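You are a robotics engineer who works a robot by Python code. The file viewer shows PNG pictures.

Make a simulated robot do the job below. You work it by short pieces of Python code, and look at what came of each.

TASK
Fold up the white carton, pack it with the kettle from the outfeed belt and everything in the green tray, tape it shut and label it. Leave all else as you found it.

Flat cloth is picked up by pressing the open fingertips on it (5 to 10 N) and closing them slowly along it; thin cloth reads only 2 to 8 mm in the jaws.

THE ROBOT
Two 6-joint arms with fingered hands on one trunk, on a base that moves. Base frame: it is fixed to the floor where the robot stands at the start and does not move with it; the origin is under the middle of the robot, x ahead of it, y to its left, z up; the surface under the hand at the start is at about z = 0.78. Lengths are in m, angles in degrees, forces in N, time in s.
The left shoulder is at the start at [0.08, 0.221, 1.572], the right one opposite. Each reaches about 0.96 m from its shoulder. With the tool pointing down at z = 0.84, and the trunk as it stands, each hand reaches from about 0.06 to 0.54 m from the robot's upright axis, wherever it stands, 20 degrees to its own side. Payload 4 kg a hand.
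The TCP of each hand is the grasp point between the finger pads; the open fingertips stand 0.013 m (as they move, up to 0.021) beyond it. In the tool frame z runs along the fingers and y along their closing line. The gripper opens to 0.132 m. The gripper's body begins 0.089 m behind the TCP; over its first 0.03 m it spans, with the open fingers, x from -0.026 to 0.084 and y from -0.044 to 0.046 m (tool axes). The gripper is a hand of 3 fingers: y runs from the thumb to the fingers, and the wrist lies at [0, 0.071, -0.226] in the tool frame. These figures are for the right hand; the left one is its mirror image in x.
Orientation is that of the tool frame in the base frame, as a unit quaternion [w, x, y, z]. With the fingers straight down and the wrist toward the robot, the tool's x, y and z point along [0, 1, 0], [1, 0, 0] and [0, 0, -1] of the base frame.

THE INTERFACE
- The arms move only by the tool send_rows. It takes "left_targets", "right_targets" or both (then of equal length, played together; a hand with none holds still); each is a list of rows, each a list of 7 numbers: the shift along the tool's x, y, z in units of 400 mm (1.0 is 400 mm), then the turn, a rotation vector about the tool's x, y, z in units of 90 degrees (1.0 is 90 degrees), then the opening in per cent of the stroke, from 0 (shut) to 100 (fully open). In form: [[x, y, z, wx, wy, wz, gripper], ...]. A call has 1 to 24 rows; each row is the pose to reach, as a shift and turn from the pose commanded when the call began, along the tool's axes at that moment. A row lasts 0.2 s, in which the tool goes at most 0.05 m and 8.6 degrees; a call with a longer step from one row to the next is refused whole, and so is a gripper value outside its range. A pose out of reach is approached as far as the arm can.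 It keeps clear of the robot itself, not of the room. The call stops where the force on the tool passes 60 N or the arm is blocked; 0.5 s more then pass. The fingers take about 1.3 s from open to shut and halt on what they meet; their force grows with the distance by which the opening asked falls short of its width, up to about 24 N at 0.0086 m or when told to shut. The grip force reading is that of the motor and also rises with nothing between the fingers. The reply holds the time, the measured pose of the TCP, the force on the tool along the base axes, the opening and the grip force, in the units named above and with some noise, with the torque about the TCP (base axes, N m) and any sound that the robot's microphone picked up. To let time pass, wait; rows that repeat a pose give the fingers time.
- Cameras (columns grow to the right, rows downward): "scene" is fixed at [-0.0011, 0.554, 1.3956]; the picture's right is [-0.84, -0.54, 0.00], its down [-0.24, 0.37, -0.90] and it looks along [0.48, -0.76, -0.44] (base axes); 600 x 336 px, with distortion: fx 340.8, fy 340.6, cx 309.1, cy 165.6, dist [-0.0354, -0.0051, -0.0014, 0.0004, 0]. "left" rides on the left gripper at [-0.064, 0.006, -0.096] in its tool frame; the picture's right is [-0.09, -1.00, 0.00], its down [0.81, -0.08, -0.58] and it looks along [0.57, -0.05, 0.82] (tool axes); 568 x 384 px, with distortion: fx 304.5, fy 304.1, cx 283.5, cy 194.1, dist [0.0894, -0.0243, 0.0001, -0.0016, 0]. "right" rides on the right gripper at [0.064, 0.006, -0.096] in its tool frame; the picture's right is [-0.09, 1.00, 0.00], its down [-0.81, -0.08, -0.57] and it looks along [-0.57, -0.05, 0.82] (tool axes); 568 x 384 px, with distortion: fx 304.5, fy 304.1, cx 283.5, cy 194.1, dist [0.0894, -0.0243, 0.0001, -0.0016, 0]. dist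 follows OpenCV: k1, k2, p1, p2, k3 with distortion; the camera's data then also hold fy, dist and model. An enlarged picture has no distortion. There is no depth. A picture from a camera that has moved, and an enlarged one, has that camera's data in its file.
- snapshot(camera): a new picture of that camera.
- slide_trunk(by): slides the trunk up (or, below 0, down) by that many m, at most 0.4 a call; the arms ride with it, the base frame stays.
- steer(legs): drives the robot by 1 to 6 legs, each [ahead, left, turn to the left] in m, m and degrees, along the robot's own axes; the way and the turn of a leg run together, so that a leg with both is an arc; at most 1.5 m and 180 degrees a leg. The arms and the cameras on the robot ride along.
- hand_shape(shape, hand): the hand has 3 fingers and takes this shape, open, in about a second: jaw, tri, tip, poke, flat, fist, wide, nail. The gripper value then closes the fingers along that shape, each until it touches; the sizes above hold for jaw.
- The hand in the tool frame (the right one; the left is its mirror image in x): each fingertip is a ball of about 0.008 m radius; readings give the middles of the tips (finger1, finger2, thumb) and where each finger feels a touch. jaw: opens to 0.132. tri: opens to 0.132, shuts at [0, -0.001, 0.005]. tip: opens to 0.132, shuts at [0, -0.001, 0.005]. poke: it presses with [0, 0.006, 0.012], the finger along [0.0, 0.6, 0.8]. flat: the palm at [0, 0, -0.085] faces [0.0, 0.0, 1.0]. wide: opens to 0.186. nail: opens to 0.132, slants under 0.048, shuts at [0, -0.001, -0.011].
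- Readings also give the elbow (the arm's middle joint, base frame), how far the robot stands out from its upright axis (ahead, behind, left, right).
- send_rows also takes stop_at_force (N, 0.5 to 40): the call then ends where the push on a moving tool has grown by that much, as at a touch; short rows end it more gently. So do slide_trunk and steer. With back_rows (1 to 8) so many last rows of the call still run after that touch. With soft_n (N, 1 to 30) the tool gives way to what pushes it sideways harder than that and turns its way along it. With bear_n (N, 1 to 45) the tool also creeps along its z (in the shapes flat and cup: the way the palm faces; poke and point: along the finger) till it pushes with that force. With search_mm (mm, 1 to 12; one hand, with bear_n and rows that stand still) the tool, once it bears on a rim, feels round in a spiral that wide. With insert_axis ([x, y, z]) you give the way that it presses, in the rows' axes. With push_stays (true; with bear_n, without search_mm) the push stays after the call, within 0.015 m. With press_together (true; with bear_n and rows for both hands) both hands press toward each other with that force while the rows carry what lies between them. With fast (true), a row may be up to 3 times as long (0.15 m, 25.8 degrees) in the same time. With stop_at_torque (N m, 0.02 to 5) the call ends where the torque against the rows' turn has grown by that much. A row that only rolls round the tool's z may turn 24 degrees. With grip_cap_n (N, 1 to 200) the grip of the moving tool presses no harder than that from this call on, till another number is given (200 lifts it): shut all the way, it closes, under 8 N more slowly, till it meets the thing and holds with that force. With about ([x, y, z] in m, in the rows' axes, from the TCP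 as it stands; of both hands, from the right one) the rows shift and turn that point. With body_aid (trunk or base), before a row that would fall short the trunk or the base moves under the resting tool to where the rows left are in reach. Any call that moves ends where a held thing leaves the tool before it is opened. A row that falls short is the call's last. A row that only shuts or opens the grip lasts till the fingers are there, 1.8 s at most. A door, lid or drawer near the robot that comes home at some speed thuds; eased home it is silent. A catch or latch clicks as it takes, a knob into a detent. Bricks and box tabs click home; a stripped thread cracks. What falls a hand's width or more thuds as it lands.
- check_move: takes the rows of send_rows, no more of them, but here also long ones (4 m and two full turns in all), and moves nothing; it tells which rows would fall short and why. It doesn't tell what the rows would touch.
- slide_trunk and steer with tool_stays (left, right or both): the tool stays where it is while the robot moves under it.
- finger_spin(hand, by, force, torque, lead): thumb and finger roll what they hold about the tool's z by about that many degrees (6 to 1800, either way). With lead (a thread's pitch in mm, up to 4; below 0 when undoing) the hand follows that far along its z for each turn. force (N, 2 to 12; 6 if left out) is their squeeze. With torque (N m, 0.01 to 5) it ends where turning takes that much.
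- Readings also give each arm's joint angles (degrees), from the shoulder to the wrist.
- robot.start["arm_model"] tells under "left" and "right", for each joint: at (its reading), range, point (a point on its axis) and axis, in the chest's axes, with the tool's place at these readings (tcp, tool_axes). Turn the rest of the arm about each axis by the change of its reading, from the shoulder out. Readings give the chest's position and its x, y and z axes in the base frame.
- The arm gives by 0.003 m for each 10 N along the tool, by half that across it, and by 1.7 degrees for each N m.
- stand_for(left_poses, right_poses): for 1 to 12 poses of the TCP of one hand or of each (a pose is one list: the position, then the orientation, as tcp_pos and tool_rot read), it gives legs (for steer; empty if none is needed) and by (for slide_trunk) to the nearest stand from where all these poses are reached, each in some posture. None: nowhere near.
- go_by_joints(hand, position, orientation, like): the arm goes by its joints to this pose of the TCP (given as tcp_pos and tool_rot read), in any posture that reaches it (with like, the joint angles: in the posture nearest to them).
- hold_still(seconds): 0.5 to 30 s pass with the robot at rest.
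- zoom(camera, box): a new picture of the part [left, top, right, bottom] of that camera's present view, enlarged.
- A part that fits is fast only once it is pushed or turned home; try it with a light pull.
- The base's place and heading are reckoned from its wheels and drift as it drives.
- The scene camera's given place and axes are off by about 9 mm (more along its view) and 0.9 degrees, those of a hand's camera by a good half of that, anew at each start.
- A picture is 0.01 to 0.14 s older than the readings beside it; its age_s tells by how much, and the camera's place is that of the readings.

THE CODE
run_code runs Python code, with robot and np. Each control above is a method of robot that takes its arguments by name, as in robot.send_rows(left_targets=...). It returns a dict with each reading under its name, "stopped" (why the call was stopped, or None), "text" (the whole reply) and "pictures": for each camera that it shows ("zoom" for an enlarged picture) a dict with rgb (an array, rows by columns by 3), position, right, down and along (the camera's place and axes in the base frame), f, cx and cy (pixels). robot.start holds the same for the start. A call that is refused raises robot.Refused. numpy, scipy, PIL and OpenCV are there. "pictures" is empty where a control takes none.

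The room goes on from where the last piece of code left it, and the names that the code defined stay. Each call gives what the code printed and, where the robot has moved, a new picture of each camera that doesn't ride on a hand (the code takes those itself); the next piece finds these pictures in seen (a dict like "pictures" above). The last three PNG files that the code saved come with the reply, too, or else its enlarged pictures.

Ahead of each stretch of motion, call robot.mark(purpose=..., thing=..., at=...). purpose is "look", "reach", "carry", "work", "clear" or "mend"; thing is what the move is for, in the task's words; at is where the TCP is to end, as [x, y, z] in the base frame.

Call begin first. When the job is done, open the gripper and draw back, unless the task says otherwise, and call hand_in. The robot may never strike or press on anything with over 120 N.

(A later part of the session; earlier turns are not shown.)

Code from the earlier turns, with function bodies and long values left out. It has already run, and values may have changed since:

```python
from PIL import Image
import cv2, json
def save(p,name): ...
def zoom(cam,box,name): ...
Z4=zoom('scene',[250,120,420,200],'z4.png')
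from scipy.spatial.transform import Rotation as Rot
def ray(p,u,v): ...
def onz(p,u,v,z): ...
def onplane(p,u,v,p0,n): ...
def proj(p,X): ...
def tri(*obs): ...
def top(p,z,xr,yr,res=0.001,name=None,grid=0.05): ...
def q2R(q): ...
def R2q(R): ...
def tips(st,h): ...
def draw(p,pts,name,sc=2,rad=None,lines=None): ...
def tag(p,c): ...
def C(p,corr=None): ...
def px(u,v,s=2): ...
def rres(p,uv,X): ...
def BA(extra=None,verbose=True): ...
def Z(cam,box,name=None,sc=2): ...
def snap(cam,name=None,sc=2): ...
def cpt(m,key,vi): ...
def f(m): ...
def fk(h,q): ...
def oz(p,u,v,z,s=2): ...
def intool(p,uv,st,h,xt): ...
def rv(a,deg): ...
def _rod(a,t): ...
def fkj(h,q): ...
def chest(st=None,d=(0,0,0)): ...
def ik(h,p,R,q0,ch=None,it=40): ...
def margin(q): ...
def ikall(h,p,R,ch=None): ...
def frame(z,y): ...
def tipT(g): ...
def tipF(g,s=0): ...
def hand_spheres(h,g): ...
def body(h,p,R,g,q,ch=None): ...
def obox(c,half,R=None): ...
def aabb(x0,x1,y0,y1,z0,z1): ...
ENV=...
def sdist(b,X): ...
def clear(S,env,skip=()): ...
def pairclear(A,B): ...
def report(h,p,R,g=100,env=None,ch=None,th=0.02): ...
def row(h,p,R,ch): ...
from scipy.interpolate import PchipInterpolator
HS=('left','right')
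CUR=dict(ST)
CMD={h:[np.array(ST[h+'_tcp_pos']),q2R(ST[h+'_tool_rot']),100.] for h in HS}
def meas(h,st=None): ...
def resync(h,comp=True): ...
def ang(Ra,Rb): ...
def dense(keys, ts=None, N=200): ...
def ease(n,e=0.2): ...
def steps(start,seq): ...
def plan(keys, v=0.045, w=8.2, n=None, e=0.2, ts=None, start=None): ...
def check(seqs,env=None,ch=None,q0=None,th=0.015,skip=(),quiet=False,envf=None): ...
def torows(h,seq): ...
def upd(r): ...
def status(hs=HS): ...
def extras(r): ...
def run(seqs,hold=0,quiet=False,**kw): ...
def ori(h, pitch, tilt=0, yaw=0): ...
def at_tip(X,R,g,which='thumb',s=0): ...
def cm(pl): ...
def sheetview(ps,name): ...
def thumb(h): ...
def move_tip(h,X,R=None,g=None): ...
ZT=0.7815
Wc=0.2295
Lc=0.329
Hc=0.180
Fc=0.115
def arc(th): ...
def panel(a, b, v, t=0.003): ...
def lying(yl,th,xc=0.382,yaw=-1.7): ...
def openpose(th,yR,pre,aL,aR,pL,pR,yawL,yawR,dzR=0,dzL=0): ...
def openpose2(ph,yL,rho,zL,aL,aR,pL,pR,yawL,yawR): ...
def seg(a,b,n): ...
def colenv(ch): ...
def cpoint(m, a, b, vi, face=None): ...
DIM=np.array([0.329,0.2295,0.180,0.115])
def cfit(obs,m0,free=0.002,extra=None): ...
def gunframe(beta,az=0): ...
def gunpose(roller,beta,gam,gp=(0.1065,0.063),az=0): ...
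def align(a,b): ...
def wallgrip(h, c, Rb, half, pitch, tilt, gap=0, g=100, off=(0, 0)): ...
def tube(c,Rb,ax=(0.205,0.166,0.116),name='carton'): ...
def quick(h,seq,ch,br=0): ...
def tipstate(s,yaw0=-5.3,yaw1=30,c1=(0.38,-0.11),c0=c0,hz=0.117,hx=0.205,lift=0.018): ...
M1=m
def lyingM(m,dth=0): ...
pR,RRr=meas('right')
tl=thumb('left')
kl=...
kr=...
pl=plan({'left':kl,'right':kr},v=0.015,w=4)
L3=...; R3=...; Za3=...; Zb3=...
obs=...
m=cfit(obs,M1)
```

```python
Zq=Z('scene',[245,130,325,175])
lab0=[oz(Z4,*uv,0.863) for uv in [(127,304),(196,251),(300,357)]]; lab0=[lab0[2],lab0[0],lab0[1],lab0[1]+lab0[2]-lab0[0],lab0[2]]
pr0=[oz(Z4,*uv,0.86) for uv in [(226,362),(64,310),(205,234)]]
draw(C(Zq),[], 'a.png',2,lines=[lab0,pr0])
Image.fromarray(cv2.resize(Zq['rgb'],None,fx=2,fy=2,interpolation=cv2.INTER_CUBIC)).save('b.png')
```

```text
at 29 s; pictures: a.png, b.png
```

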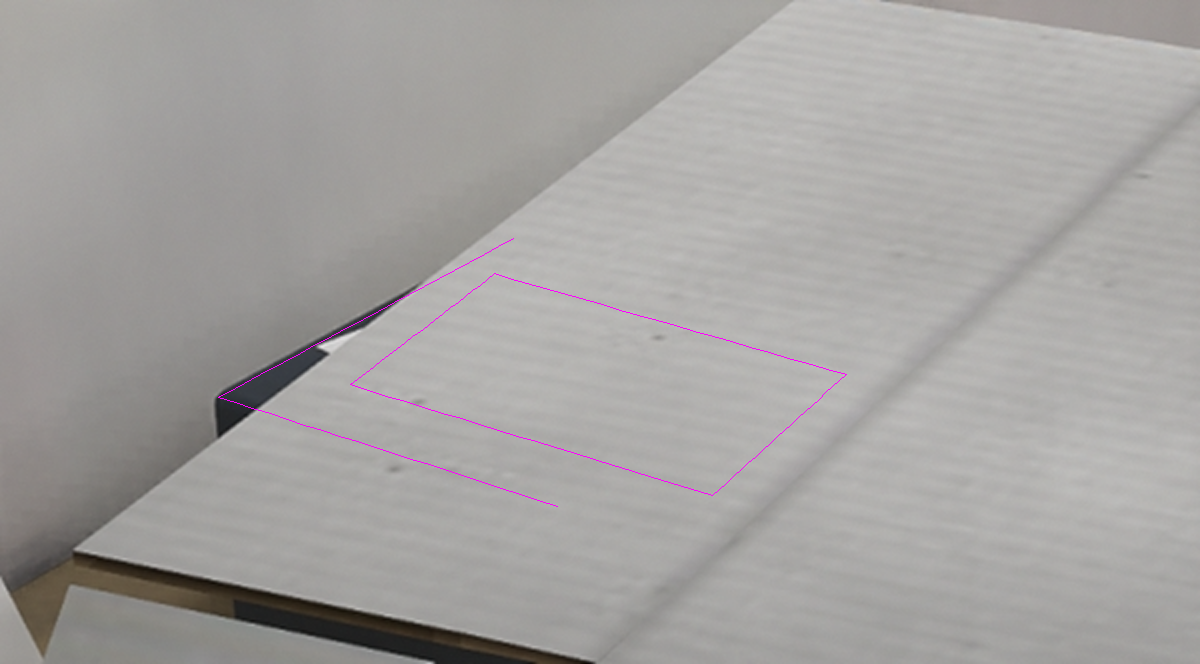

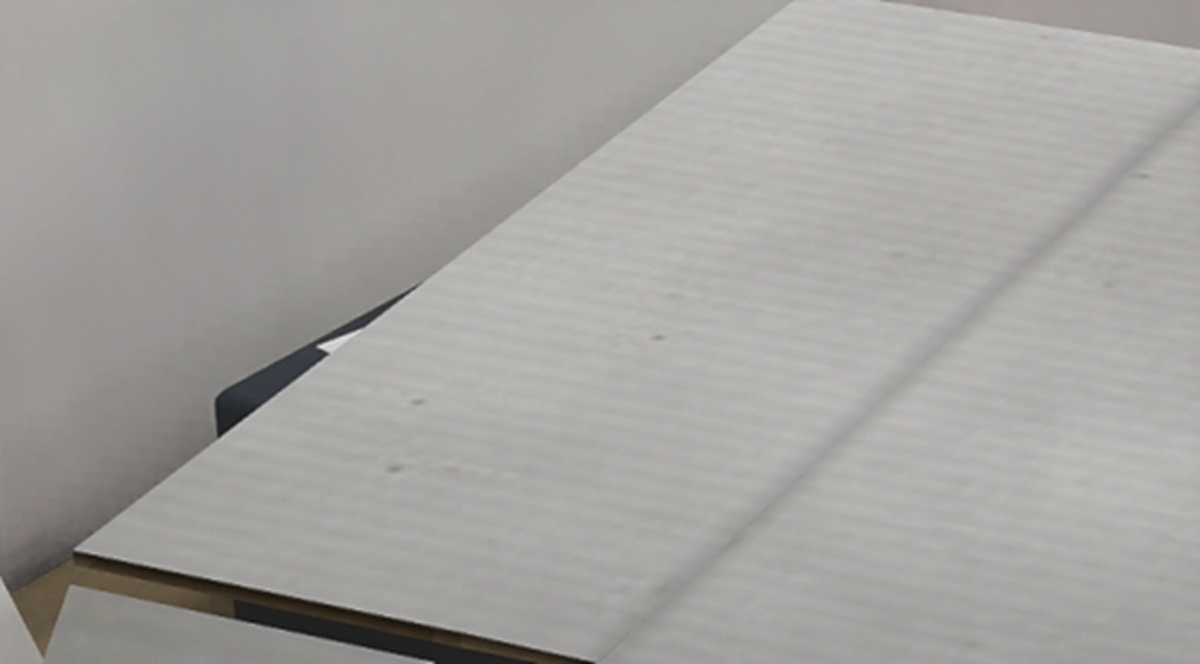

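```python
for h in HS: resync(h)
CMD['right'][2]=35
def openpose3(th,xA,yA,psi,s,zL,aL,aR,pL,pR,yawL,yawR,oL):
    Rz=rv([0,0,1],psi); A=np.array([xA,yA,0.0]); t=np.radians(th); n=0.0115
    XL=A+Rz@[-0.066,oL,zL]; XR=A+Rz@[-0.066,-Lc-s*np.cos(t)-n*np.sin(t),0.785+s*np.sin(t)-n*np.cos(t)]
    return at_tip(XL,ori('left',pL,aL,yawL),50),at_tip(XR,ori('right',pR,aR,yawR),35)
K=np.array([[44.2,0.382,0.064,6.5,0.222,0.7925,30,22,25,46,-3,6,0.0125],[55,0.380,0.058,5,0.220,0.7925,35,22,25,47,-6,5,0.0125],[72,0.376,0.025,1,0.217,0.7925,44,22,25,49,-9,3,0.012],[90,0.375,-0.01,0,0.214,0.793,55,22,25,49,-10,2,0.012],[105,0.375,-0.027,0,0.211,0.796,66,22,25,46,-12,0,0.0135],[120,0.375,-0.04,0,0.208,0.801,76,22,25,42,-15,0,0.021]])
fK=PchipInterpolator(K[:,0],K)
def seg3(a,b,n,e=0.2):
    ths=a+(b-a)*ease(n,e); ps=[openpose3(*fK(t)) for t in ths]
    return {'left':[p[0] for p in ps],'right':[p[1] for p in ps]},(lambda i:lying(fK(ths[i])[2],ths[i],fK(ths[i])[1],fK(ths[i])[3]))
a,b=openpose3(*fK(44.2))
pl0=plan({'left':[at_tip([0.32,0.075,0.795],a[1],50),a],'right':[b]},v=0.008)
qq=check(pl0,th=0.01,skip=('tip',))
pl,ef=seg3(44.2,120,24)
check(pl,th=0.015,skip=('tip',),envf=ef,q0=qq)
print(cm({h:pl0[h][-1:]+pl[h][1:] for h in HS}))
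```

```text
left 5 rows; margin (np.float64(31.3), 'J6', 0) ikerr 0.0001 dq 2 end [-8, -12, 77, 26, -80, -13] {}
right 5 rows; margin (np.float64(12.8), 'J6', 0) ikerr 0.0001 dq 1 end [54, 0, 88, 12, -101, -74] {}
left 24 rows; margin (np.float64(16.4), 'J4', 23) ikerr 0.0002 dq 5 end [-1, 11, 18, 61, -76, -73] {'table': (0.009, 'thumb', 14), 'cLeft': (0.0, 'fing', 23), 'handle': (0.001, 'flange', 23)}
right 24 rows; margin (np.float64(5.8), 'J6', 11) ikerr 0.0002 dq 3 end [40, -26, 118, 13, -104, -53] {'cTop': (-0.001, 'thumb', 0), 'cRight': (-0.001, 'thumb', 1)}
True
at 29 s; pictures: scene
```

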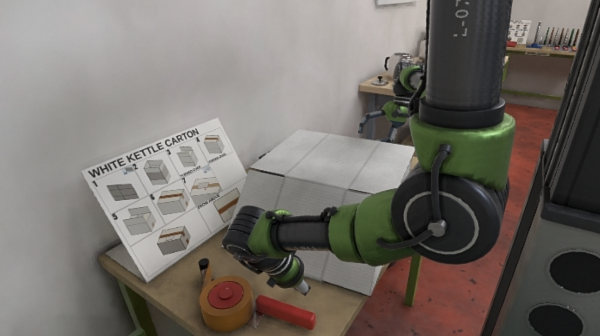

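```python
K=np.array([[44.2,0.382,0.064,6.5,0.222,0.7925,30,22,25,46,-3,6,0.0125],[55,0.380,0.058,5,0.220,0.7925,35,22,25,47,-6,5,0.0125],[72,0.376,0.025,1,0.217,0.7925,44,22,25,49,-9,3,0.012],[90,0.375,-0.01,0,0.214,0.793,55,22,24,49,-11,2,0.012],[105,0.375,-0.027,0,0.211,0.802,65,22,22,46,-15,0,0.0135],[117,0.375,-0.038,0,0.208,0.817,72,22,20,42,-19,0,0.019]])
fK=PchipInterpolator(K[:,0],K)
pl,ef=seg3(44.2,117,24)
def ef(i,ths=44.2+(117-44.2)*ease(24)):
    k=fK(ths[i]); d=lying(k[2],ths[i],k[1],k[3]); return {'cLeft':(d['cLeft'][0]+[0,0,k[5]-0.7925],)+d['cLeft'][1:]}
check(pl,th=0.015,skip=('tip',),envf=ef,q0=qq)
robot.mark(purpose='work',thing='white carton',at=[float(x) for x in pl['right'][-1][0]])
full={h:pl0[h]+pl[h][:10] for h in HS}
r=run(full,hold=2)
print(thumb('left'),thumb('right'))
R3=snap('right'); L3=snap('left'); Image.fromarray(np.hstack([L3['rgb'],R3['rgb']])).save('c.png')
```

```text
left 24 rows; margin (np.float64(34.4), 'J6', 23) ikerr 0.0002 dq 3 end [-1, -1, 44, 61, -81, -53] {'table': (0.01, 'thumb', 14), 'cLeft': (0.011, 'thumb', 19)}
right 24 rows; margin (np.float64(5.8), 'J6', 11) ikerr 0.0002 dq 3 end [42, -25, 119, 13, -105, -54] {}
  >> left_mean force: [-0.13, 2.12, 0.82]
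  >> left_touch: [-, -, [-0.0046, -0.0464, 0.0145]]
  >> right_mean force: [0.31, -1.13, -0.08]
  >> right_touch: [-, -, [0.0082, -0.0301, 0.0056]]
t 32.6
l tcp [0.3459 0.0412 0.8134] err [ 0.3 -0.5  0.6] 0.3 deg F [-1.4, 2.6, 1.2] T [0.03, 0.06, -0.11] w 0.0657 gf 0.0 q [-5, -11, 70, 39, -77, -26]
r tcp [ 0.3348 -0.3824  1.0171] err [ 0.5 -1.3  0.9] 0.3 deg F [0.2, -1.4, 0.3] T [0.01, -0.01, 0.02] w 0.0461 gf 0.1 q [60, -14, 112, 14, -109, -75]
[0.31   0.0326 0.793 ] [ 0.3163 -0.3821  0.9901]
at 33 s; pictures: scene, c.png
```

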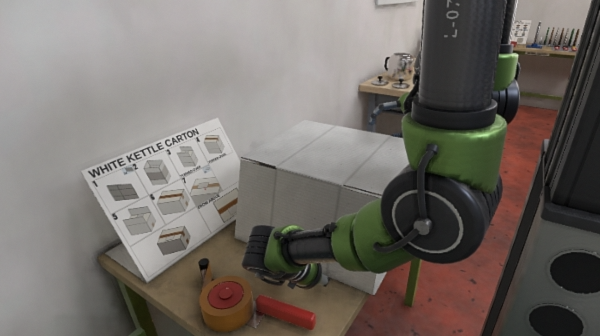

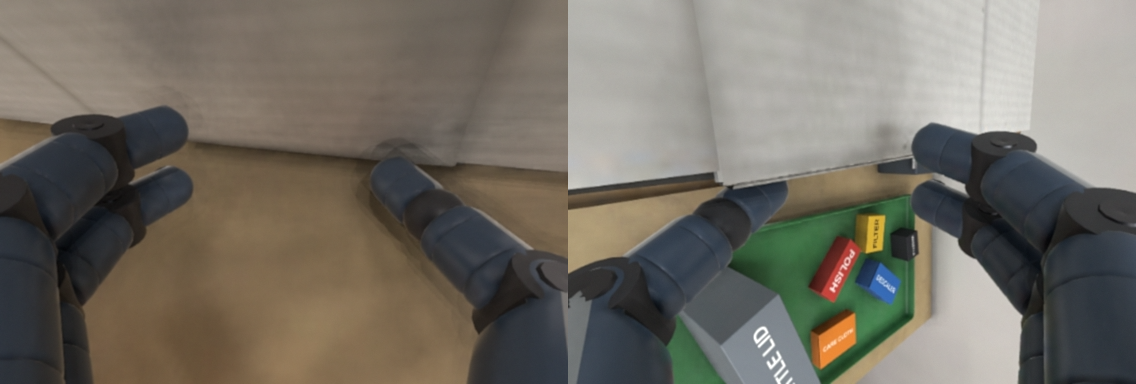

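```python
r=run({h:pl[h][10:] for h in HS},hold=2)
print(thumb('left'),thumb('right'))
Za3=Z('scene',[205,110,405,290],'a.png')
```

```text
>> left_mean force: [0.57, 2.18, -2.61]
  >> left_touch: [[-0.0153, 0.0419, 0.0143], -, [-0.005, -0.0457, 0.0135]]
  >> right_mean force: [-0.82, -2.02, 0.46]
  >> right_touch: [-, -, [0.0049, -0.0348, 0.0149]]
t 36.5
l tcp [ 0.345  -0.0021  0.8324] err [ 0.3  0.6 -0.1] 0.3 deg F [0.1, 2.2, -1.4] T [0.0, 0.0, 0.04] w 0.0654 gf 0.2 q [-1, -2, 45, 61, -81, -53]
r tcp [ 0.3308 -0.2836  1.0012] err [0.4 0.7 1.4] 0.4 deg F [-1.1, -1.9, 0.6] T [-0.05, 0.03, 0.04] w 0.0457 gf 0.0 q [42, -25, 119, 12, -105, -55]
[ 0.3094 -0.0183  0.8167] [ 0.3091 -0.2824  0.9767]
at 36 s; pictures: scene, a.png
```

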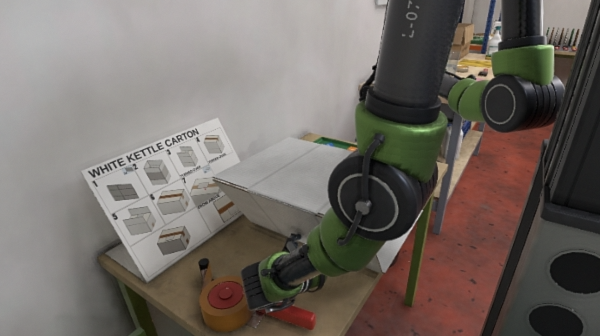

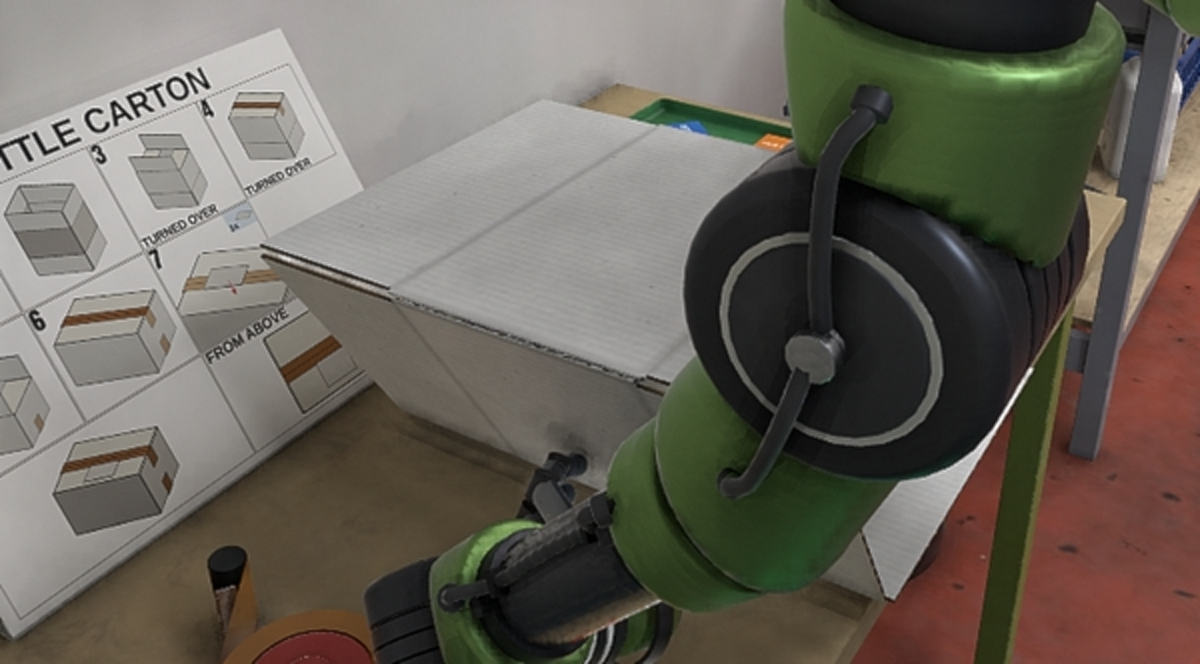

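```python
obs=[(Za3,px(545,99),(1,1,2,'long')),(Za3,px(660,125),(1,1,1)),(Za3,px(261,245),(0,1,2,'long')),(Za3,px(390,294),(0,1,1)),(Za3,px(637,384),(0,1,-1)),(Za3,px(409,412),(0,0,2,'short')),(Za3,px(884,598),(0,0,-2,'short'))]
m=cfit(obs,np.r_[0.38,-0.15,0.9,0,0,0,2.1,DIM],free=0.001)
for k in [(0,0,-1),(0,0,1),(1,0,-1),(1,0,1),(0,1,-1),(1,1,-1),(1,1,1),(1,1,2),(1,0,2),(0,0,2)]: print(k,cpoint(m,*k))
```

```text
centre [ 0.3757 -0.1541  0.8947] rot [ 1.4  1.1 -1. ] theta 121.2 dims [0.3282 0.2314 0.1799 0.1133] res [1.  1.3 3.3 1.2 2.3 3.7 1.3]
(0, 0, -1) [ 0.2857 -0.0457  0.7994]
(0, 0, 1) [ 0.4656 -0.0489  0.796 ]
(1, 0, -1) [ 0.2798 -0.3753  0.7916]
(1, 0, 1) [ 0.4597 -0.3784  0.7881]
(0, 1, -1) [0.2916 0.0701 1.0014]
(1, 1, -1) [ 0.2857 -0.2594  0.9935]
(1, 1, 1) [ 0.4656 -0.2626  0.99  ]
(1, 1, 2) [ 0.5789 -0.2645  0.9878]
(1, 0, 2) [ 0.573  -0.3804  0.7859]
(0, 0, 2) [ 0.5789 -0.0508  0.7938]
at 36 s; pictures: none, as the robot has not moved
```

```python
K2=np.array([[91,0.375,-0.046,0,0.213,0.7935,56,22,24,49,-11,2,0.012],[105,0.375,-0.042,0,0.211,0.802,65,22,22,46,-15,0,0.0135],[117,0.375,-0.038,0,0.208,0.817,72,22,20,42,-19,0,0.019]])
fK=PchipInterpolator(K2[:,0],K2)
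pl,ef=seg3(117,91,12)
check(pl,th=0.01,skip=('tip',))
robot.mark(purpose='work',thing='white carton',at=[float(x) for x in pl['right'][-1][0]])
r=run(pl,hold=4)
print(thumb('left'),thumb('right'))
Za3=Z('scene',[205,110,405,290],'a.png');R3=snap('right'); L3=snap('left'); Image.fromarray(np.hstack([L3['rgb'],R3['rgb']])).save('c.png')
```

```text
left 12 rows; margin (np.float64(34.8), 'J6', 0) ikerr 0.0001 dq 2 end [-13, -5, 57, 52, -72, -33] {'table': (0.01, 'thumb', 11)}
right 12 rows; margin (np.float64(4.7), 'J6', 11) ikerr 0.0002 dq 2 end [61, -14, 113, 14, -110, -75] {}
  >> left_mean force: [0.21, 0.07, 0.04]
  >> right_mean force: [0.15, -0.25, -0.09]
t 39.7
l tcp [ 0.3444 -0.0236  0.8129] err [-0.7 -0.   0.3] 0.1 deg F [-0.2, 0.1, -0.1] T [-0.05, 0.0, 0.02] w 0.0654 gf 0.0 q [-14, -6, 58, 52, -72, -34]
r tcp [ 0.327  -0.385   1.0263] err [-0.3 -1.4  1.5] 0.1 deg F [0.2, -0.7, -0.1] T [-0.01, 0.02, -0.02] w 0.0456 gf 0.0 q [61, -15, 114, 14, -111, -75]
[ 0.3082 -0.0337  0.7938] [ 0.3084 -0.3843  0.9994]
at 40 s; pictures: scene, a.png, c.png
```

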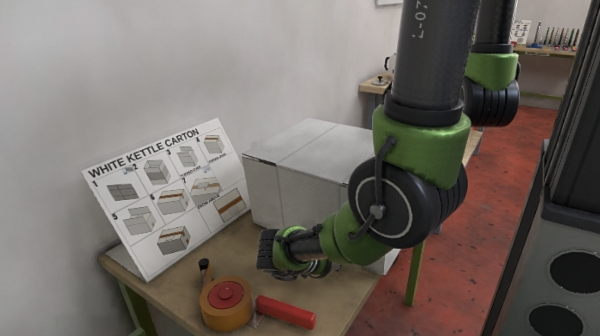

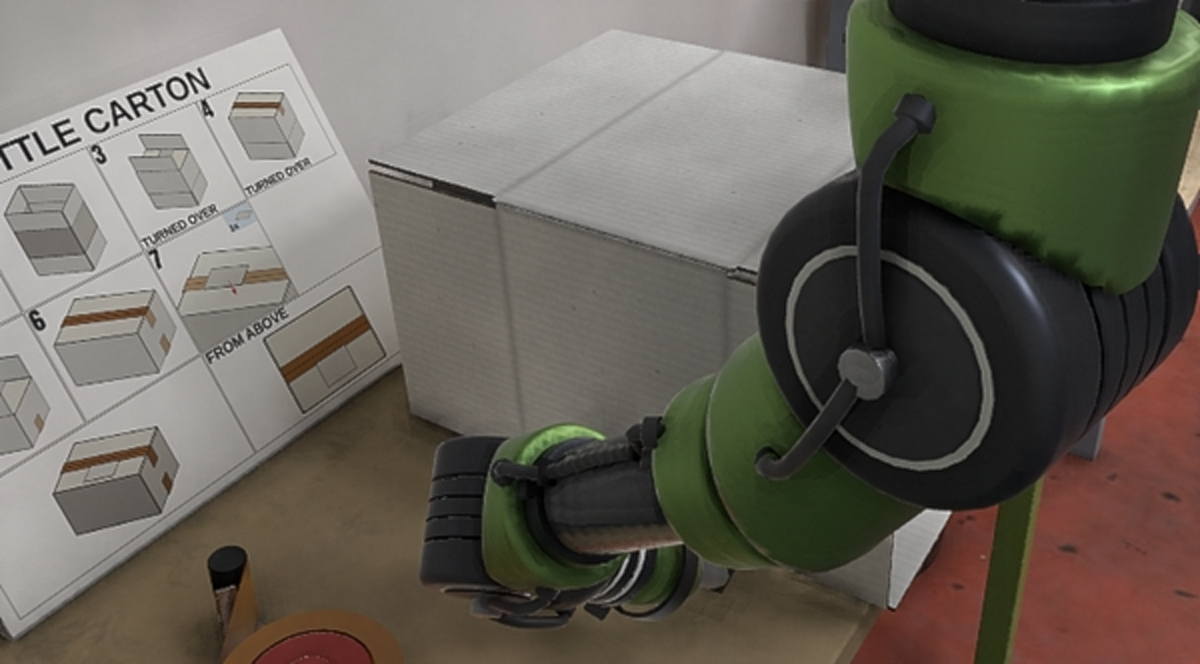

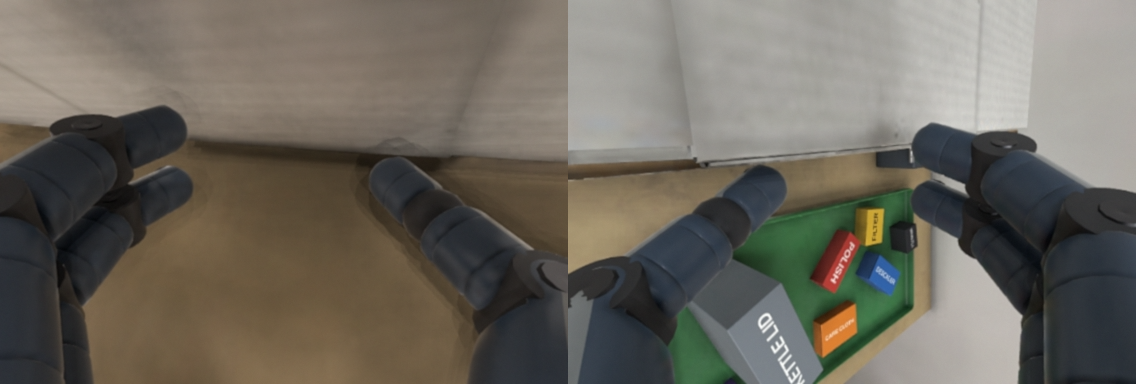

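```python
obs=[(Za3,px(611,29),(1,1,2,'long')),(Za3,px(724,52),(1,1,1)),(Za3,px(369,160),(0,1,2,'long')),(Za3,px(494,199),(0,1,1)),(Za3,px(729,272),(0,1,-1)),(Za3,px(411,413),(0,0,2,'short')),(Za3,px(888,606),(0,0,-2,'short')),(R3,(132,163),(1,1,-1))]
m=cfit(obs,np.r_[0.38,-0.15,0.9,0,0,0,1.6,DIM],free=0.001)
for k in [(0,0,-1),(0,0,1),(1,0,-1),(1,0,1),(0,1,-1),(1,1,-1),(1,1,1),(1,1,2)]: print(k,cpoint(m,*k))
c0=np.array([0.376,-0.210,ZT+0.117]); Rb0=rv([0,0,1],-0.8)
ss=np.linspace(0,1,13); ch=chest(CUR)
for pitch in (30,34,38):
    for yaw1,c1 in ((-20,(0.41,-0.11)),(-30,(0.40,-0.12))):
        print(pitch,yaw1,[quick(h,[wallgrip(h,*tipstate(s,-0.8,yaw1,c1,c0),0.166,pitch,40) for s in ss],ch) for h in HS])
```

```text
centre [ 0.3762 -0.2134  0.9013] rot [-0.3  0.3 -1. ] theta 93.6 dims [0.3295 0.2307 0.1811 0.115 ] res [1.5 0.8 1.4 1.4 1.5 2.2 0.9 2.7]
(0, 0, -1) [ 0.2879 -0.0541  0.785 ]
(0, 0, 1) [ 0.469  -0.0574  0.7842]
(1, 0, -1) [ 0.282  -0.385   0.7868]
(1, 0, 1) [ 0.463  -0.3883  0.7859]
(0, 1, -1) [ 0.2893 -0.0385  1.0167]
(1, 1, -1) [ 0.2834 -0.3694  1.0184]
(1, 1, 1) [ 0.4645 -0.3726  1.0175]
(1, 1, 2) [ 0.5794 -0.3747  1.0169]
30 -20 [(28, 17, np.float64(0.05)), (4, 12, np.float64(0.02))]
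30 -30 [(16, 16, np.float64(0.06)), (3, 12, np.float64(0.02))]
34 -20 [(20, 17, np.float64(0.05)), (6, 12, np.float64(0.03))]
34 -30 [(4, 20, np.float64(0.06)), (6, 12, np.float64(0.02))]
38 -20 [(12, 18, np.float64(0.05)), (9, 12, np.float64(0.03))]
38 -30 [(-50, 0, 0), (8, 12, np.float64(0.03))]
at 40 s; pictures: none, as the robot has not moved
```

```python
c0=np.array([0.376,-0.212,ZT+0.117]); Rb0=rv([0,0,1],-1.0); PIT=36
for h in HS: resync(h)
CMD['right'][2]=35
tl,tr=thumb('left'),thumb('right')
gl=wallgrip('left',c0,Rb0,0.166,PIT,40,gap=0.02); gr=wallgrip('right',c0,Rb0,0.166,PIT,40,gap=0.02)
pl=plan({'left':[move_tip('left',tl+[0,0.018,0.012]),gl],'right':[move_tip('right',tr+[0.002,-0.022,-0.016],ori('right',51,24,0),40),at_tip([0.312,-0.408,0.915],ori('right',46,32,-5),65),gr]},v=0.02,w=4)
check(pl,envf=lambda i:tube(c0,Rb0),th=0.02)
for i in range(len(pl['right'])):
    p,R,g=pl['right'][i]; print(i,p+R@tipF(g,1),p+R@tipT(g))
if cm(pl):
    robot.mark(purpose='reach',thing='white carton',at=[float(x) for x in gr[0]])
    r=run(pl,hold=2)
    Za3=Z('scene',[205,110,405,290],'a.png');R3=snap('right'); L3=snap('left'); Image.fromarray(np.hstack([L3['rgb'],R3['rgb']])).save('c.png')
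```

```text
left 12 rows; margin (np.float64(38.1), 'J6', 11) ikerr 0.0001 dq 4 end [-17, -14, 89, 35, -77, -15] {'table': (0.006, 'tip', 0), 'carton': (0.007, 'tip', 0)}
right 12 rows; margin (np.float64(4.6), 'J6', 0) ikerr 0.0002 dq 6 end [55, 10, 63, 12, -105, -77] {'carton': (0.006, 'tip', 0)}
0 [ 0.3477 -0.3782  1.048 ] [ 0.309  -0.3908  0.9968]
1 [ 0.3497 -0.3912  1.0434] [ 0.3098 -0.403   0.9889]
2 [ 0.3542 -0.3967  1.0346] [ 0.3104 -0.4073  0.9755]
3 [ 0.3615 -0.3993  1.0213] [ 0.3108 -0.4084  0.9565]
4 [ 0.3703 -0.4014  1.0066] [ 0.3113 -0.4085  0.9352]
5 [ 0.3794 -0.4031  0.9937] [ 0.3119 -0.4081  0.9163]
6 [ 0.3885 -0.4043  0.9829] [ 0.3122 -0.4077  0.9012]
7 [ 0.3981 -0.4054  0.9727] [ 0.3126 -0.4074  0.8872]
8 [ 0.4081 -0.4064  0.963 ] [ 0.313  -0.407   0.8744]
9 [ 0.4186 -0.4072  0.9541] [ 0.3135 -0.4065  0.8629]
10 [ 0.427  -0.4078  0.9479] [ 0.314  -0.4061  0.8551]
11 [ 0.4309 -0.408   0.9452] [ 0.3142 -0.406   0.8518]
  >> left_mean force: [0.11, -0.14, 0.01]
  >> right_mean force: [-0.03, -0.37, -0.44]
t 42.8
l tcp [ 0.3806 -0.0097  0.8987] err [ 0.8 -0.2  0.5] 0.2 deg F [-0.6, -0.7, 0.0] T [0.0, 0.0, 0.0] w 0.1319 gf 0.0 q [-18, -15, 89, 35, -76, -15]
r tcp [ 0.3735 -0.4112  0.8983] err [0.8 3.3 0.1] 0.2 deg F [-0.1, -0.2, -0.4] T [0.03, -0.01, 0.01] w 0.1318 gf 0.1 q [55, 9, 64, 12, -105, -77]
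at 43 s; pictures: scene, a.png, c.png
```

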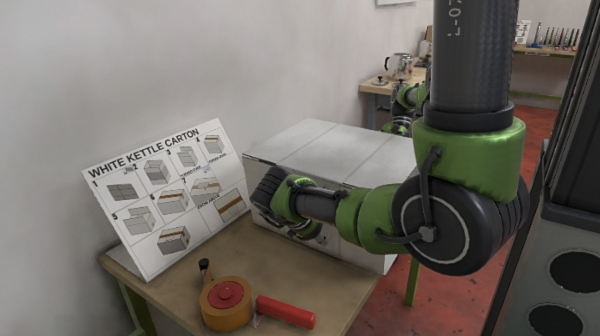

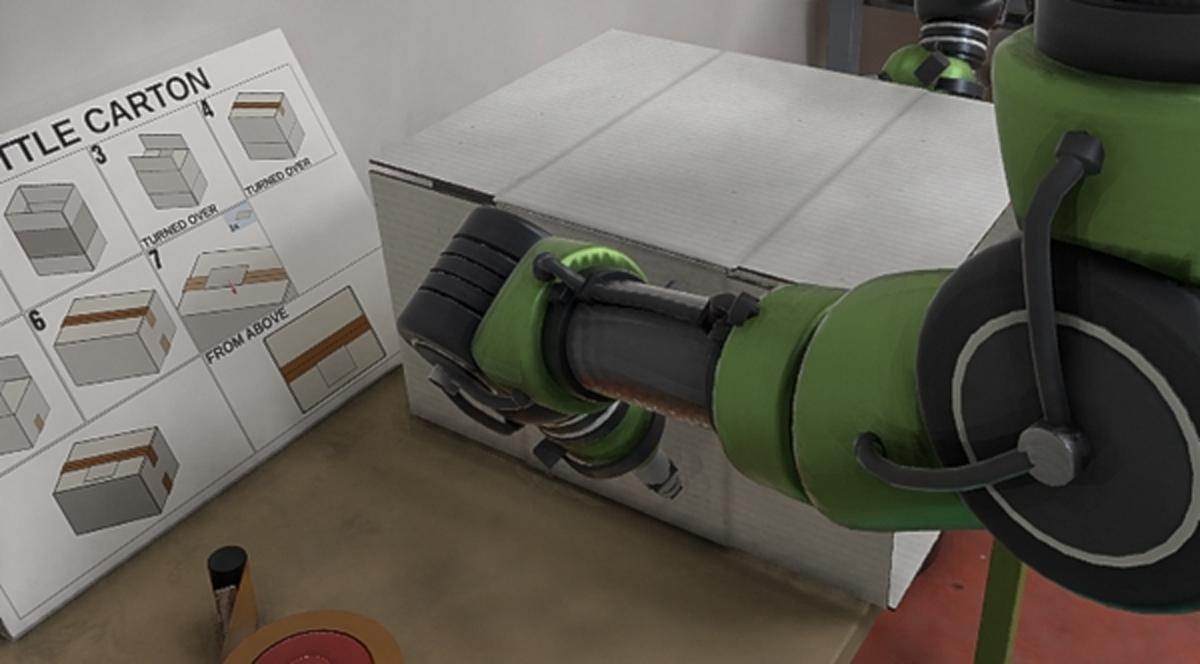

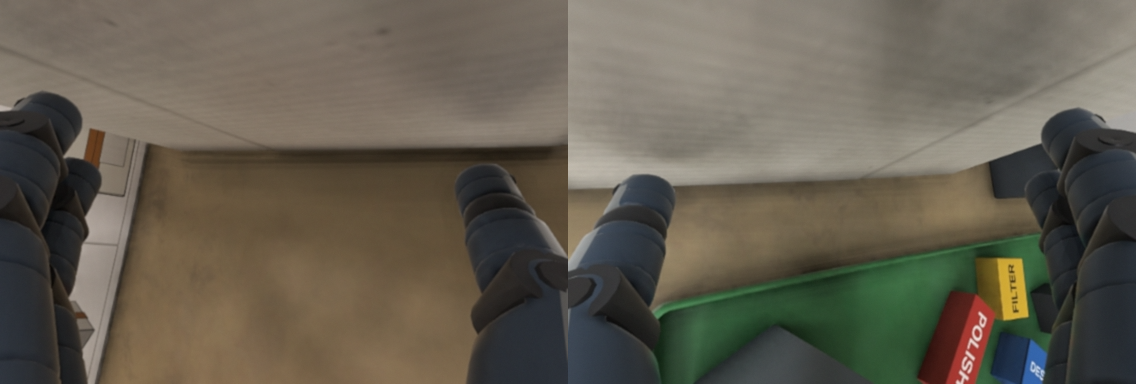

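```python
for h in HS: resync(h)
pl=plan({h:[wallgrip(h,c0,Rb0,0.166,PIT,40,gap=0.003),wallgrip(h,c0,Rb0,0.166,PIT,40,gap=-0.0045)] for h in HS},v=0.005,e=0,ts={h:[0,0.5,1] for h in HS})
robot.mark(purpose='reach',thing='white carton',at=[float(x) for x in pl['right'][-1][0]])
r=run(pl,hold=3,stop_at_force=14)
print(tips(CUR,'left'),tips(CUR,'right'))
```

```text
>> left_mean force: [1.03, 12.25, 0.89]
  >> left_touch: [[-0.0157, 0.0801, 0.011], -, [-0.0049, -0.0825, 0.0103]]
  >> right_mean force: [-0.62, -13.1, -0.13]
  >> right_touch: [[0.0158, 0.08, 0.0096], -, [0.0051, -0.0842, 0.0095]]
t 45.8
l tcp [ 0.3778 -0.0305  0.8996] err [-1.6  3.5  1.4] 0.7 deg F [1.6, 12.1, 2.6] T [0.15, 0.01, -0.18] w 0.1322 gf 0.1 q [-22, -14, 89, 35, -75, -11]
r tcp [ 0.3716 -0.3985  0.8975] err [-1.6 -8.5 -0.7] 0.7 deg F [-0.7, -13.5, 0.0] T [-0.23, 0.19, 0.32] w 0.1318 gf 0.0 q [54, 7, 67, 12, -105, -75]
[[ 0.4365 -0.0403  0.9479]
 [ 0.4443 -0.0226  0.9336]
 [ 0.3184 -0.0364  0.8524]] [[ 0.4316 -0.391   0.9456]
 [ 0.4376 -0.4097  0.9315]
 [ 0.312  -0.3911  0.8508]]
at 46 s; pictures: scene
```

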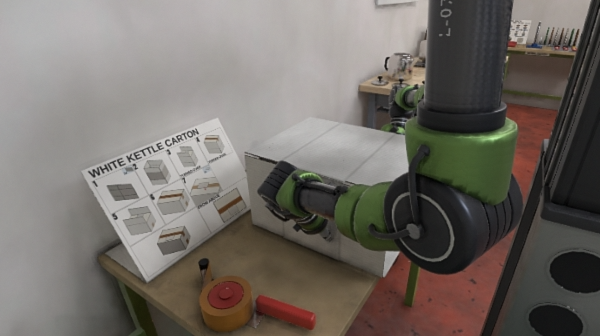

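```python
def boxclear(b,env):
    g=np.array([[i,j,k] for i in np.linspace(-1,1,9) for j in np.linspace(-1,1,9) for k in np.linspace(-1,1,9) if max(abs(i),abs(j),abs(k))==1]); X=b[0]+(g*b[1])@b[2].T
    return {k:float(sdist(e,X).min()) for k,e in env.items()}
ENV['label']=aabb(0.61,0.77,-0.43,-0.31,0.86,0.866)
def ts1(s):
    c,R=tipstate(s,-1.0,-20,(0.405,-0.115),c0); c[2]+=0.008*np.clip((s-0.88)/0.12,0,1); return c,R
ss=ease(23,0.1)
pl={h:[wallgrip(h,*ts1(s),0.166,PIT,40,gap=-0.0045) for s in ss] for h in HS}
print([steps(tuple(CMD[h]),pl[h]) for h in HS])
check(pl,envf=lambda i:tube(*ts1(ss[i])),th=0.012,skip=('tip',))
w={}
for s in ss:
    for k,v in boxclear(tube(*ts1(s))['carton'],ENV).items(): w[k]=min(w.get(k,9),round(v,3))
print(w)
if cm(pl):
    robot.mark(purpose='carry',thing='white carton',at=[float(x) for x in pl['right'][-1][0]])
    r=run(pl,hold=1)
    Za3=Z('scene',[185,50,405,290],'a.png')
```

```text
[(np.float64(0.024216044513697944), np.float64(6.005192260363205)), (np.float64(0.024216044513697958), np.float64(6.0051922603632075))]
left 23 rows; margin (np.float64(18.6), 'J7', 22) ikerr 0.0001 dq 10 end [7, 2, 46, 105, -62, -153] {'carton': (0.007, 'thumb', 22)}
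right 23 rows; margin (np.float64(7.1), 'J6', 2) ikerr 0.0000 dq 7 end [70, -17, 64, 88, -79, -152] {'carton': (0.007, 'thumb', 22)}
{'table': 0.004, 'sheet': 0.059, 'printer': 0.036, 'tray': 0.084, 'lid': 0.112, 'items': 0.1, 'roll': 0.084, 'roller': 0.113, 'handle': 0.076, 'wall': 0.214, 'column': 0.243, 'label': 0.006}
  >> left_touch: [[-0.0159, 0.0801, 0.0115], -, [-0.0046, -0.0827, 0.0102]]
  >> right_touch: [[0.0155, 0.0794, 0.0098], -, [0.005, -0.083, 0.0096]]
t 51.1
l tcp [0.4678 0.0563 0.9935] err [ 1.6  4.1 -1.3] 0.7 deg F [4.3, 14.3, -2.3] T [0.3, -0.08, 0.26] w 0.1312 gf 0.0 q [8, 1, 47, 105, -62, -154]
r tcp [ 0.3442 -0.2873  0.9936] err [-0.2 -4.9 -1.2] 0.8 deg F [-5.1, -13.7, -2.1] T [-0.22, 0.07, -0.15] w 0.1317 gf 0.0 q [73, -17, 64, 87, -80, -153]
at 51 s; pictures: scene, a.png
```

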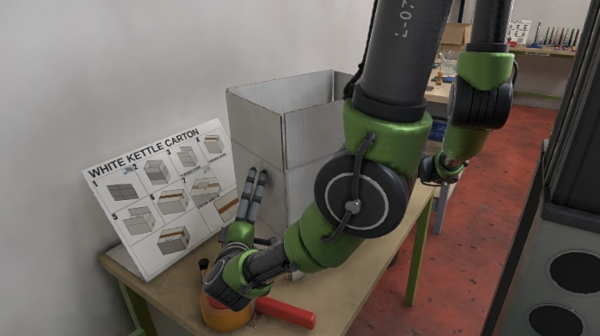

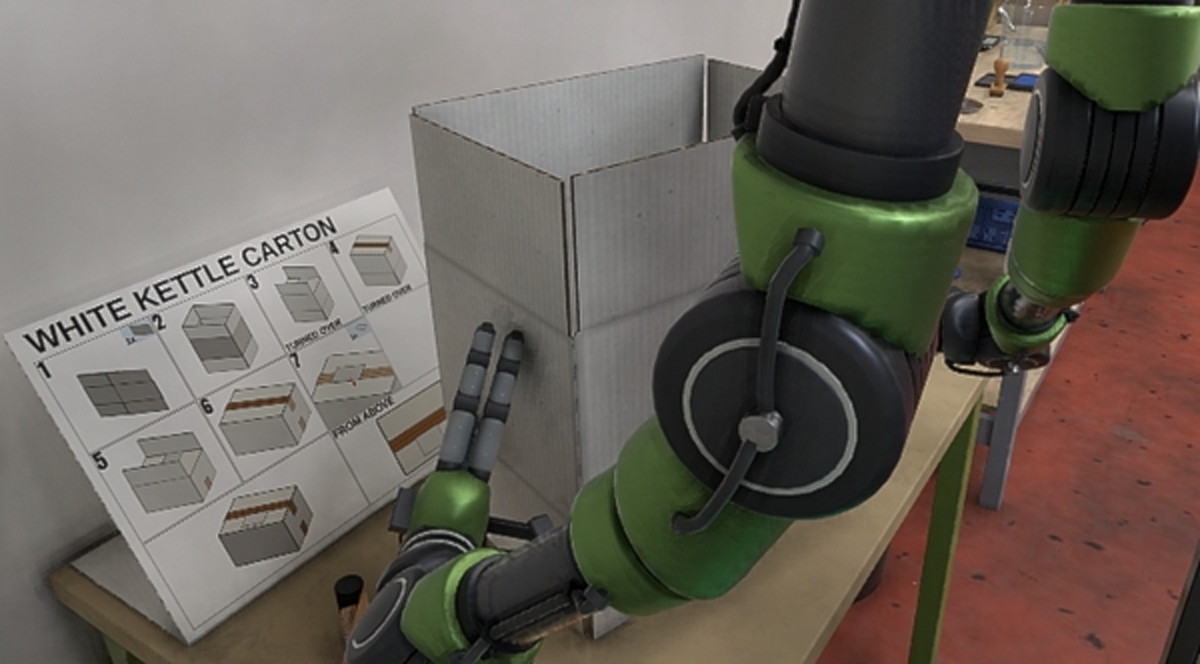

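```python
pl=plan({h:[(CMD[h][0]+[0,0,-0.012],CMD[h][1],100)] for h in HS},v=0.002,e=0)
robot.mark(purpose='carry',thing='white carton',at=[float(x) for x in pl['right'][-1][0]])
r=run(pl,hold=0,stop_at_force=3)
obs=[(Za3,px(412,107),(1,0,2,'long')),(Za3,px(411,114),(0,0,2,'short')),(Za3,px(563,181),(0,1,2,'short')),(Za3,px(572,177),(0,1,2,'long')),(Za3,px(703,54),(1,0,2,'long')),(Za3,px(575,337),(0,1,1)),(Za3,px(594,638),(0,1,-2,'long')),(Za3,px(424,241),(0,0,1))]
obs[0]=(Za3,px(412,107),(0,0,2,'long'))
c,R=ts1(1.0)
m=cfit(obs,np.r_[c,Rot.from_matrix(R).as_rotvec(),1.57,DIM],free=0.001)
print(Rot.from_rotvec(m[3:6]).as_matrix(),c)
```

```text
>> left_touch: [[-0.0158, 0.0762, 0.0118], -, [-0.0059, -0.0781, 0.0115]]
  >> right_touch: [[0.0153, 0.0756, 0.0133], -, [0.0061, -0.0779, 0.0119]]
  >> stopped in row 6 (right hand): the force on the tool changed by as much as was asked; the commanded pose now lies on the row's line, as far along as the tool got
STOPPED: stopped in row 6 (right hand): the force on the tool changed by as much as was asked; the commanded pose now lies on the row's line, as far along as the tool got
t 52.9
l tcp [0.4678 0.0583 0.9858] err [-0.1  1.2 -0.2] 0.0 deg F [0.5, 4.8, 0.2] T [-0.03, -0.02, -0.02] w 0.132 gf 0.0 q [8, 2, 43, 106, -63, -156]
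r tcp [ 0.3438 -0.2897  0.9874] err [-0.7 -0.8 -0.3] 0.0 deg F [-1.8, -4.1, -0.7] T [0.02, -0.16, 0.04] w 0.1306 gf 0.1 q [73, -16, 61, 88, -80, -154]
centre [ 0.4021 -0.112   0.9973] rot [-15.6 -89.2 -15.5] theta 90.2 dims [0.3291 0.2292 0.1798 0.1155] res [1.8 2.2 1.  1.7 0.4 0.4 0.4 1.1]
[[-0.0027  0.3387 -0.9409]
 [ 0.0024  0.9409  0.3387]
 [ 1.     -0.0013 -0.0033]] [ 0.405  -0.115   0.9945]
at 53 s; pictures: scene
```

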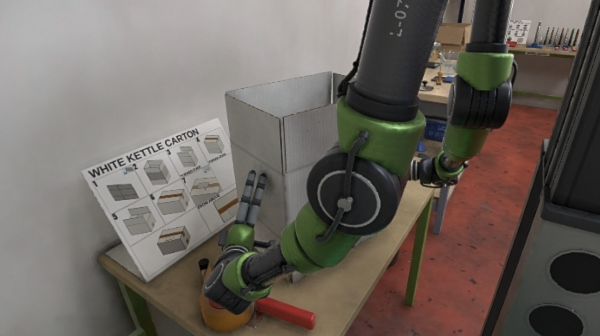

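```python
UZ=np.array([0,0,1.])
def axes(al): a=np.radians(al); return np.array([np.cos(a),np.sin(a),0]),np.array([-np.sin(a),np.cos(a),0])
def standing(c,al,zb,zt,fl=(0,0,0,0)):
    # walls from zb to zt; flaps: +e1,-e1,+e2,-e2 (degrees folded in)
    e1,e2=axes(al); c=np.array([c[0],c[1],0.]); d={}
    for k,(n,t,hn,ht) in enumerate([(e1,e2,Lc/2,Wc/2),(-e1,e2,Lc/2,Wc/2),(e2,e1,Wc/2,Lc/2),(-e2,e1,Wc/2,Lc/2)]):
        o=c+n*hn; d['w%d'%k]=panel(o+UZ*zb,o+UZ*zt,t*ht); f=np.radians(fl[k])
        d['f%d'%k]=panel(o+UZ*zt,o+UZ*zt+Fc*(UZ*np.cos(f)-n*np.sin(f)),t*(ht-0.003))
    return d
def flappt(c,al,zt,k,phi,s,t=0,n=0.0105):
    e1,e2=axes(al); nn,hn,tt=[(e1,Lc/2,e2),(-e1,Lc/2,e2),(e2,Wc/2,e1),(-e2,Wc/2,e1)][k]; f=np.radians(phi)
    return np.array([c[0],c[1],zt])+nn*hn+tt*t+s*(UZ*np.cos(f)-nn*np.sin(f))+n*(nn*np.cos(f)+UZ*np.sin(f))
def hori(inw,tilt,spin,lean=0):
    # tool down, tool y = inward turned by spin about the vertical, then tilted to point inward; lean tilts about the inward axis
    inw=np.array(inw,float); R=frame([0,0,-1],rv([0,0,1],spin)@inw); return rv(inw,lean)@rv(np.cross(inw,UZ),tilt)@R
cB=np.array([0.403,-0.113]); alB=70.2; ZTOP=ZT+Fc+Hc+0.001
e1,e2=axes(alB); ch=chest(CUR)
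for h,k,inw,sg in (('left',0,-e1,-1),('right',1,e1,1)):
  for spin in (-40,0,40,180):
    for tilt in (10,30,50):
        o=[]
        for phi in (0,60,122):
            R=hori(inw,tilt,spin*sg); p=flappt(cB,alB,ZTOP,k,phi,0.092)-R@tipF(5); s=ikall(h,p,R,ch)
            if not s: o.append(None); continue
            fl=[0,0,0,0]; fl[k]=phi; c=clear(body(h,p,R,5,s[0],ch),{**standing(cB,alB,ZT,ZTOP,fl),'col':ENV['column']},('tip',)); kk=min(c,key=lambda a:c[a][0])
            o.append((s[0][[4,5,6]].round().astype(int).tolist(),int(margin(s[0])),kk,c[kk][1],round(float(c[kk][0]),3)))
        print(h,spin,tilt,o)
```

```text
left -40 10 [([-37, -148, -76], -33, 'f0', 'fing', -0.01), ([-26, -147, -56], -32, 'f0', 'fing', 0.01), ([-18, -134, -46], -18, 'f2', 'fore', -0.007)]
left -40 30 [([-9, -148, -69], -32, 'f0', 'fing', -0.005), ([-1, -143, -53], -28, 'f0', 'thumb', 0.016), ([0, -128, -51], -13, 'f0', 'thumb', -0.014)]
left -40 50 [([16, -145, -65], -29, 'f0', 'fing', 0.003), ([21, -137, -53], -21, 'f0', 'thumb', 0.007), ([17, -122, -58], -7, 'w0', 'thumb', -0.012)]
left 0 10 [([-38, -126, -107], -10, 'f0', 'fing', -0.006), ([-36, -126, -93], -10, 'f0', 'fing', 0.012), ([-31, -114, -82], 1, 'f0', 'thumb', -0.01)]
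left 0 30 [([-12, -126, -102], -11, 'f0', 'fing', 0.0), ([-12, -122, -90], -7, 'f0', 'thumb', 0.016), ([-10, -107, -85], 7, 'f0', 'thumb', -0.013)]
left 0 50 [([12, -123, -98], -8, 'f0', 'fing', 0.007), ([11, -116, -88], -1, 'f0', 'thumb', 0.004), ([10, -101, -90], 14, 'w0', 'palm', -0.011)]
left 40 10 [([-24, -105, -134], 10, 'f0', 'fing', -0.01), ([-28, -103, -122], 12, 'f0', 'fing', 0.01), ([-28, -90, -114], 25, 'f0', 'thumb', -0.005)]
left 40 30 [([0, -104, -130], 11, 'f0', 'fing', -0.005), ([-5, -98, -119], 16, 'f0', 'thumb', 0.016), ([-5, -82, -117], 32, 'f0', 'thumb', -0.014)]
left 40 50 [([23, -100, -128], 14, 'f0', 'fing', 0.003), ([18, -92, -120], 23, 'f0', 'thumb', 0.007), ([18, -76, -123], 38, 'w0', 'thumb', -0.012)]
left 180 10 [([59, -118, 114], -3, 'f0', 'thumb', 0.007), ([53, -107, 115], 7, 'f0', 'thumb', 0.009), ([50, -97, 103], 18, 'f2', 'fore', -0.003)]
left 180 30 [([79, -115, 112], 0, 'f0', 'thumb', 0.001), ([74, -104, 109], 11, 'f0', 'fing', 0.016), ([71, -98, 94], 17, 'f0', 'fing', -0.003)]
left 180 50 [([97, -113, 107], 1, 'f0', 'thumb', 0.003), ([93, -103, 101], 11, 'f0', 'fing', 0.012), ([89, -102, 85], 12, 'f0', 'fing', -0.012)]
right -40 10 [([-44, -155, -81], -40, 'f1', 'fing', -0.01), ([-24, -155, -49], -40, 'f2', 'fore', -0.006), ([-14, -140, -37], -24, 'f2', 'fore', -0.026)]
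right -40 30 [([-13, -154, -74], -38, 'f1', 'fing', -0.005), ([2, -148, -47], -33, 'f2', 'fore', 0.01), ([2, -131, -45], -16, 'f1', 'thumb', -0.014)]
right -40 50 [([14, -151, -70], -36, 'f1', 'fing', 0.003), ([22, -141, -52], -25, 'f1', 'thumb', 0.007), ([18, -125, -57], -9, 'w1', 'thumb', -0.012)]
right 0 10 [([-41, -132, -107], -17, 'f1', 'fing', -0.006), ([-38, -134, -88], -19, 'f1', 'fing', 0.012), ([-31, -121, -74], -5, 'f1', 'thumb', -0.01)]
right 0 30 [([-13, -130, -104], -15, 'f1', 'fing', 0.0), ([-12, -126, -85], -11, 'f1', 'thumb', 0.016), ([-10, -109, -79], 5, 'f1', 'thumb', -0.013)]
right 0 50 [([12, -128, -104], -13, 'f1', 'fing', 0.007), ([11, -118, -88], -2, 'f1', 'thumb', 0.004), ([10, -101, -90], 14, 'w1', 'palm', -0.011)]
right 40 10 [([-26, -109, -131], 2, 'f1', 'fing', -0.01), ([-32, -109, -115], 5, 'f1', 'fing', 0.01), ([-31, -95, -104], 19, 'f1', 'thumb', -0.005)]
right 40 30 [([1, -106, -132], 3, 'f1', 'fing', -0.005), ([-7, -99, -115], 7, 'f1', 'thumb', 0.016), ([-8, -81, -110], 21, 'f1', 'thumb', -0.014)]
right 40 50 [([26, -104, -134], 10, 'f1', 'fing', 0.003), ([18, -91, -121], 12, 'f1', 'thumb', 0.007), ([18, -74, -124], 26, 'w1', 'thumb', -0.012)]
right 180 10 [([63, -123, 117], -7, 'f1', 'thumb', 0.007), ([53, -107, 118], 8, 'f1', 'thumb', 0.009), ([50, -94, 106], 20, 'f2', 'fore', 0.002)]
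right 180 30 [([84, -122, 114], -6, 'f1', 'thumb', 0.001), ([75, -106, 110], 8, 'f1', 'fing', 0.016), ([71, -99, 94], 15, 'f1', 'fing', -0.003)]
right 180 50 [([102, -121, 112], -6, 'f1', 'thumb', 0.003), ([94, -109, 103], 6, 'f1', 'fing', 0.012), ([89, -107, 86], 7, 'f1', 'fing', -0.012)]
at 53 s; pictures: none, as the robot has not moved
```

```python
def fkw(h,q,ch=None):
    c,Rc=ch or chest(CUR); t,R,_,_=fkj(h,q); return c+Rc@t,Rc@R
def qnow(h): return ik(h,CMD[h][0],CMD[h][1],CUR[h+'_joint angles'],chest(CUR))[0]
def jkeys(h,keys,q0=None,sub=8,ch=None):
    # joint-space path through pose keys (p,R,g[,seed]); returns dense pose keys
    ch=ch or chest(CUR); q=qnow(h) if q0 is None else np.array(q0,float); Q=[q]; G=[CMD[h][2]]
    for k in keys:
        if len(k)>3: q,e=ik(h,k[0],k[1],k[3],ch,80)
        else:
            sols=ikall(h,k[0],k[1],ch); assert sols,'unreachable'
            q=min(sols,key=lambda s:np.abs(s-q).sum()+(1000 if margin(s)<0 else 0))
        Q.append(q); G.append(k[2])
    Q=np.array(Q); ts=np.concatenate([[0],np.cumsum(np.abs(np.diff(Q,axis=0)).max(1)+5)]); f=PchipInterpolator(ts,Q); g=PchipInterpolator(ts,G)
    tt=np.concatenate([np.linspace(a,b,sub+1)[1:] for a,b in zip(ts[:-1],ts[1:])])
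    out=[fkw(h,f(t),ch)+(float(g(t)),) for t in tt]; out[-1]=(np.array(keys[-1][0],float),keys[-1][1],keys[-1][2]); return out
def settle(h,p,R,g,b,nrm,want=0.0):
    S=[s for s in hand_spheres(h,g) if s[2] in('tip','fing','thumb')]; X=np.array([s[0] for s in S])@R.T; r=np.array([s[1] for s in S])
    p=np.array(p)+nrm*0.03
    for _ in range(8): p=p-nrm*((sdist(b,X+p)-r).min()-want)
    return p
def flappose(h,c,al,zt,k,phi,R,g,s=0.092,t=0,tip=None,want=0.0):
    tip=tipF(g) if tip is None else tip
    X=flappt(c,al,zt,k,phi,s,t); nrm=(flappt(c,al,zt,k,phi,s,t,1.0)-flappt(c,al,zt,k,phi,s,t,0))
    fl=[0]*4; fl[k]=phi
    return settle(h,X-R@tip,R,g,standing(c,al,zt-Hc,zt,fl)['f%d'%k],nrm,want),R,g
def shortpose(h,phi,want=0.0):
    k,inw,sg=(0,-e1,-1) if h=='left' else (1,e1,1)
    R=hori(inw,np.interp(phi,[0,60,122],[38,28,12]),sg*58)
    return flappose(h,cB,alB,ZTOP,k,phi,R,25,s=0.096,t=0.0,want=want)
phs=122*ease(16,0.15)
fold={h:[shortpose(h,f) for f in phs] for h in HS}
pre={h:shortpose(h,0,0.012) for h in HS}
ap={}
for h,sg in (('left',1),('right',-1)):
    p,R,g=CMD[h]; ap[h]=jkeys(h,[(p+sg*e1*0.03+[0,0,0.015],R,90),(pre[h][0]+sg*e1*0.03,pre[h][1],30),pre[h]])
pl=plan(ap,v=0.045,w=8.2,e=0.12)
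qq=check(pl,env={**ENV,**standing(cB,alB,ZT,ZTOP)},th=0.02)
check(fold,q0=qq,envf=lambda i:standing(cB,alB,ZT,ZTOP,(phs[i],phs[i],0,0)),th=0.015)
print(cm(pl))
```

```text
left 16 rows; margin (np.float64(17.9), 'J7', 0) ikerr 0.0000 dq 7 end [-3, 8, 116, 21, -94, -146] {'w0': (0.005, 'tip', 4), 'f0': (0.003, 'tip', 6)}
right 16 rows; margin (np.float64(8.4), 'J4', 15) ikerr 0.0000 dq 6 end [44, -13, 139, 24, -98, -151] {'w1': (0.02, 'tip', 0), 'f1': (0.012, 'tip', 15)}
left 16 rows; margin (np.float64(21.1), 'J6', 1) ikerr 0.0001 dq 3 end [-36, 4, 106, -19, -80, -130] {'f0': (-0.0, 'tip', 15), 'f2': (0.013, 'fore', 15)}
right 16 rows; margin (np.float64(5.0), 'J4', 3) ikerr 0.0001 dq 5 end [-8, -17, 126, -24, -83, -120] {'f1': (-0.0, 'tip', 15), 'f2': (0.013, 'fore', 15)}
True
at 53 s; pictures: scene
```

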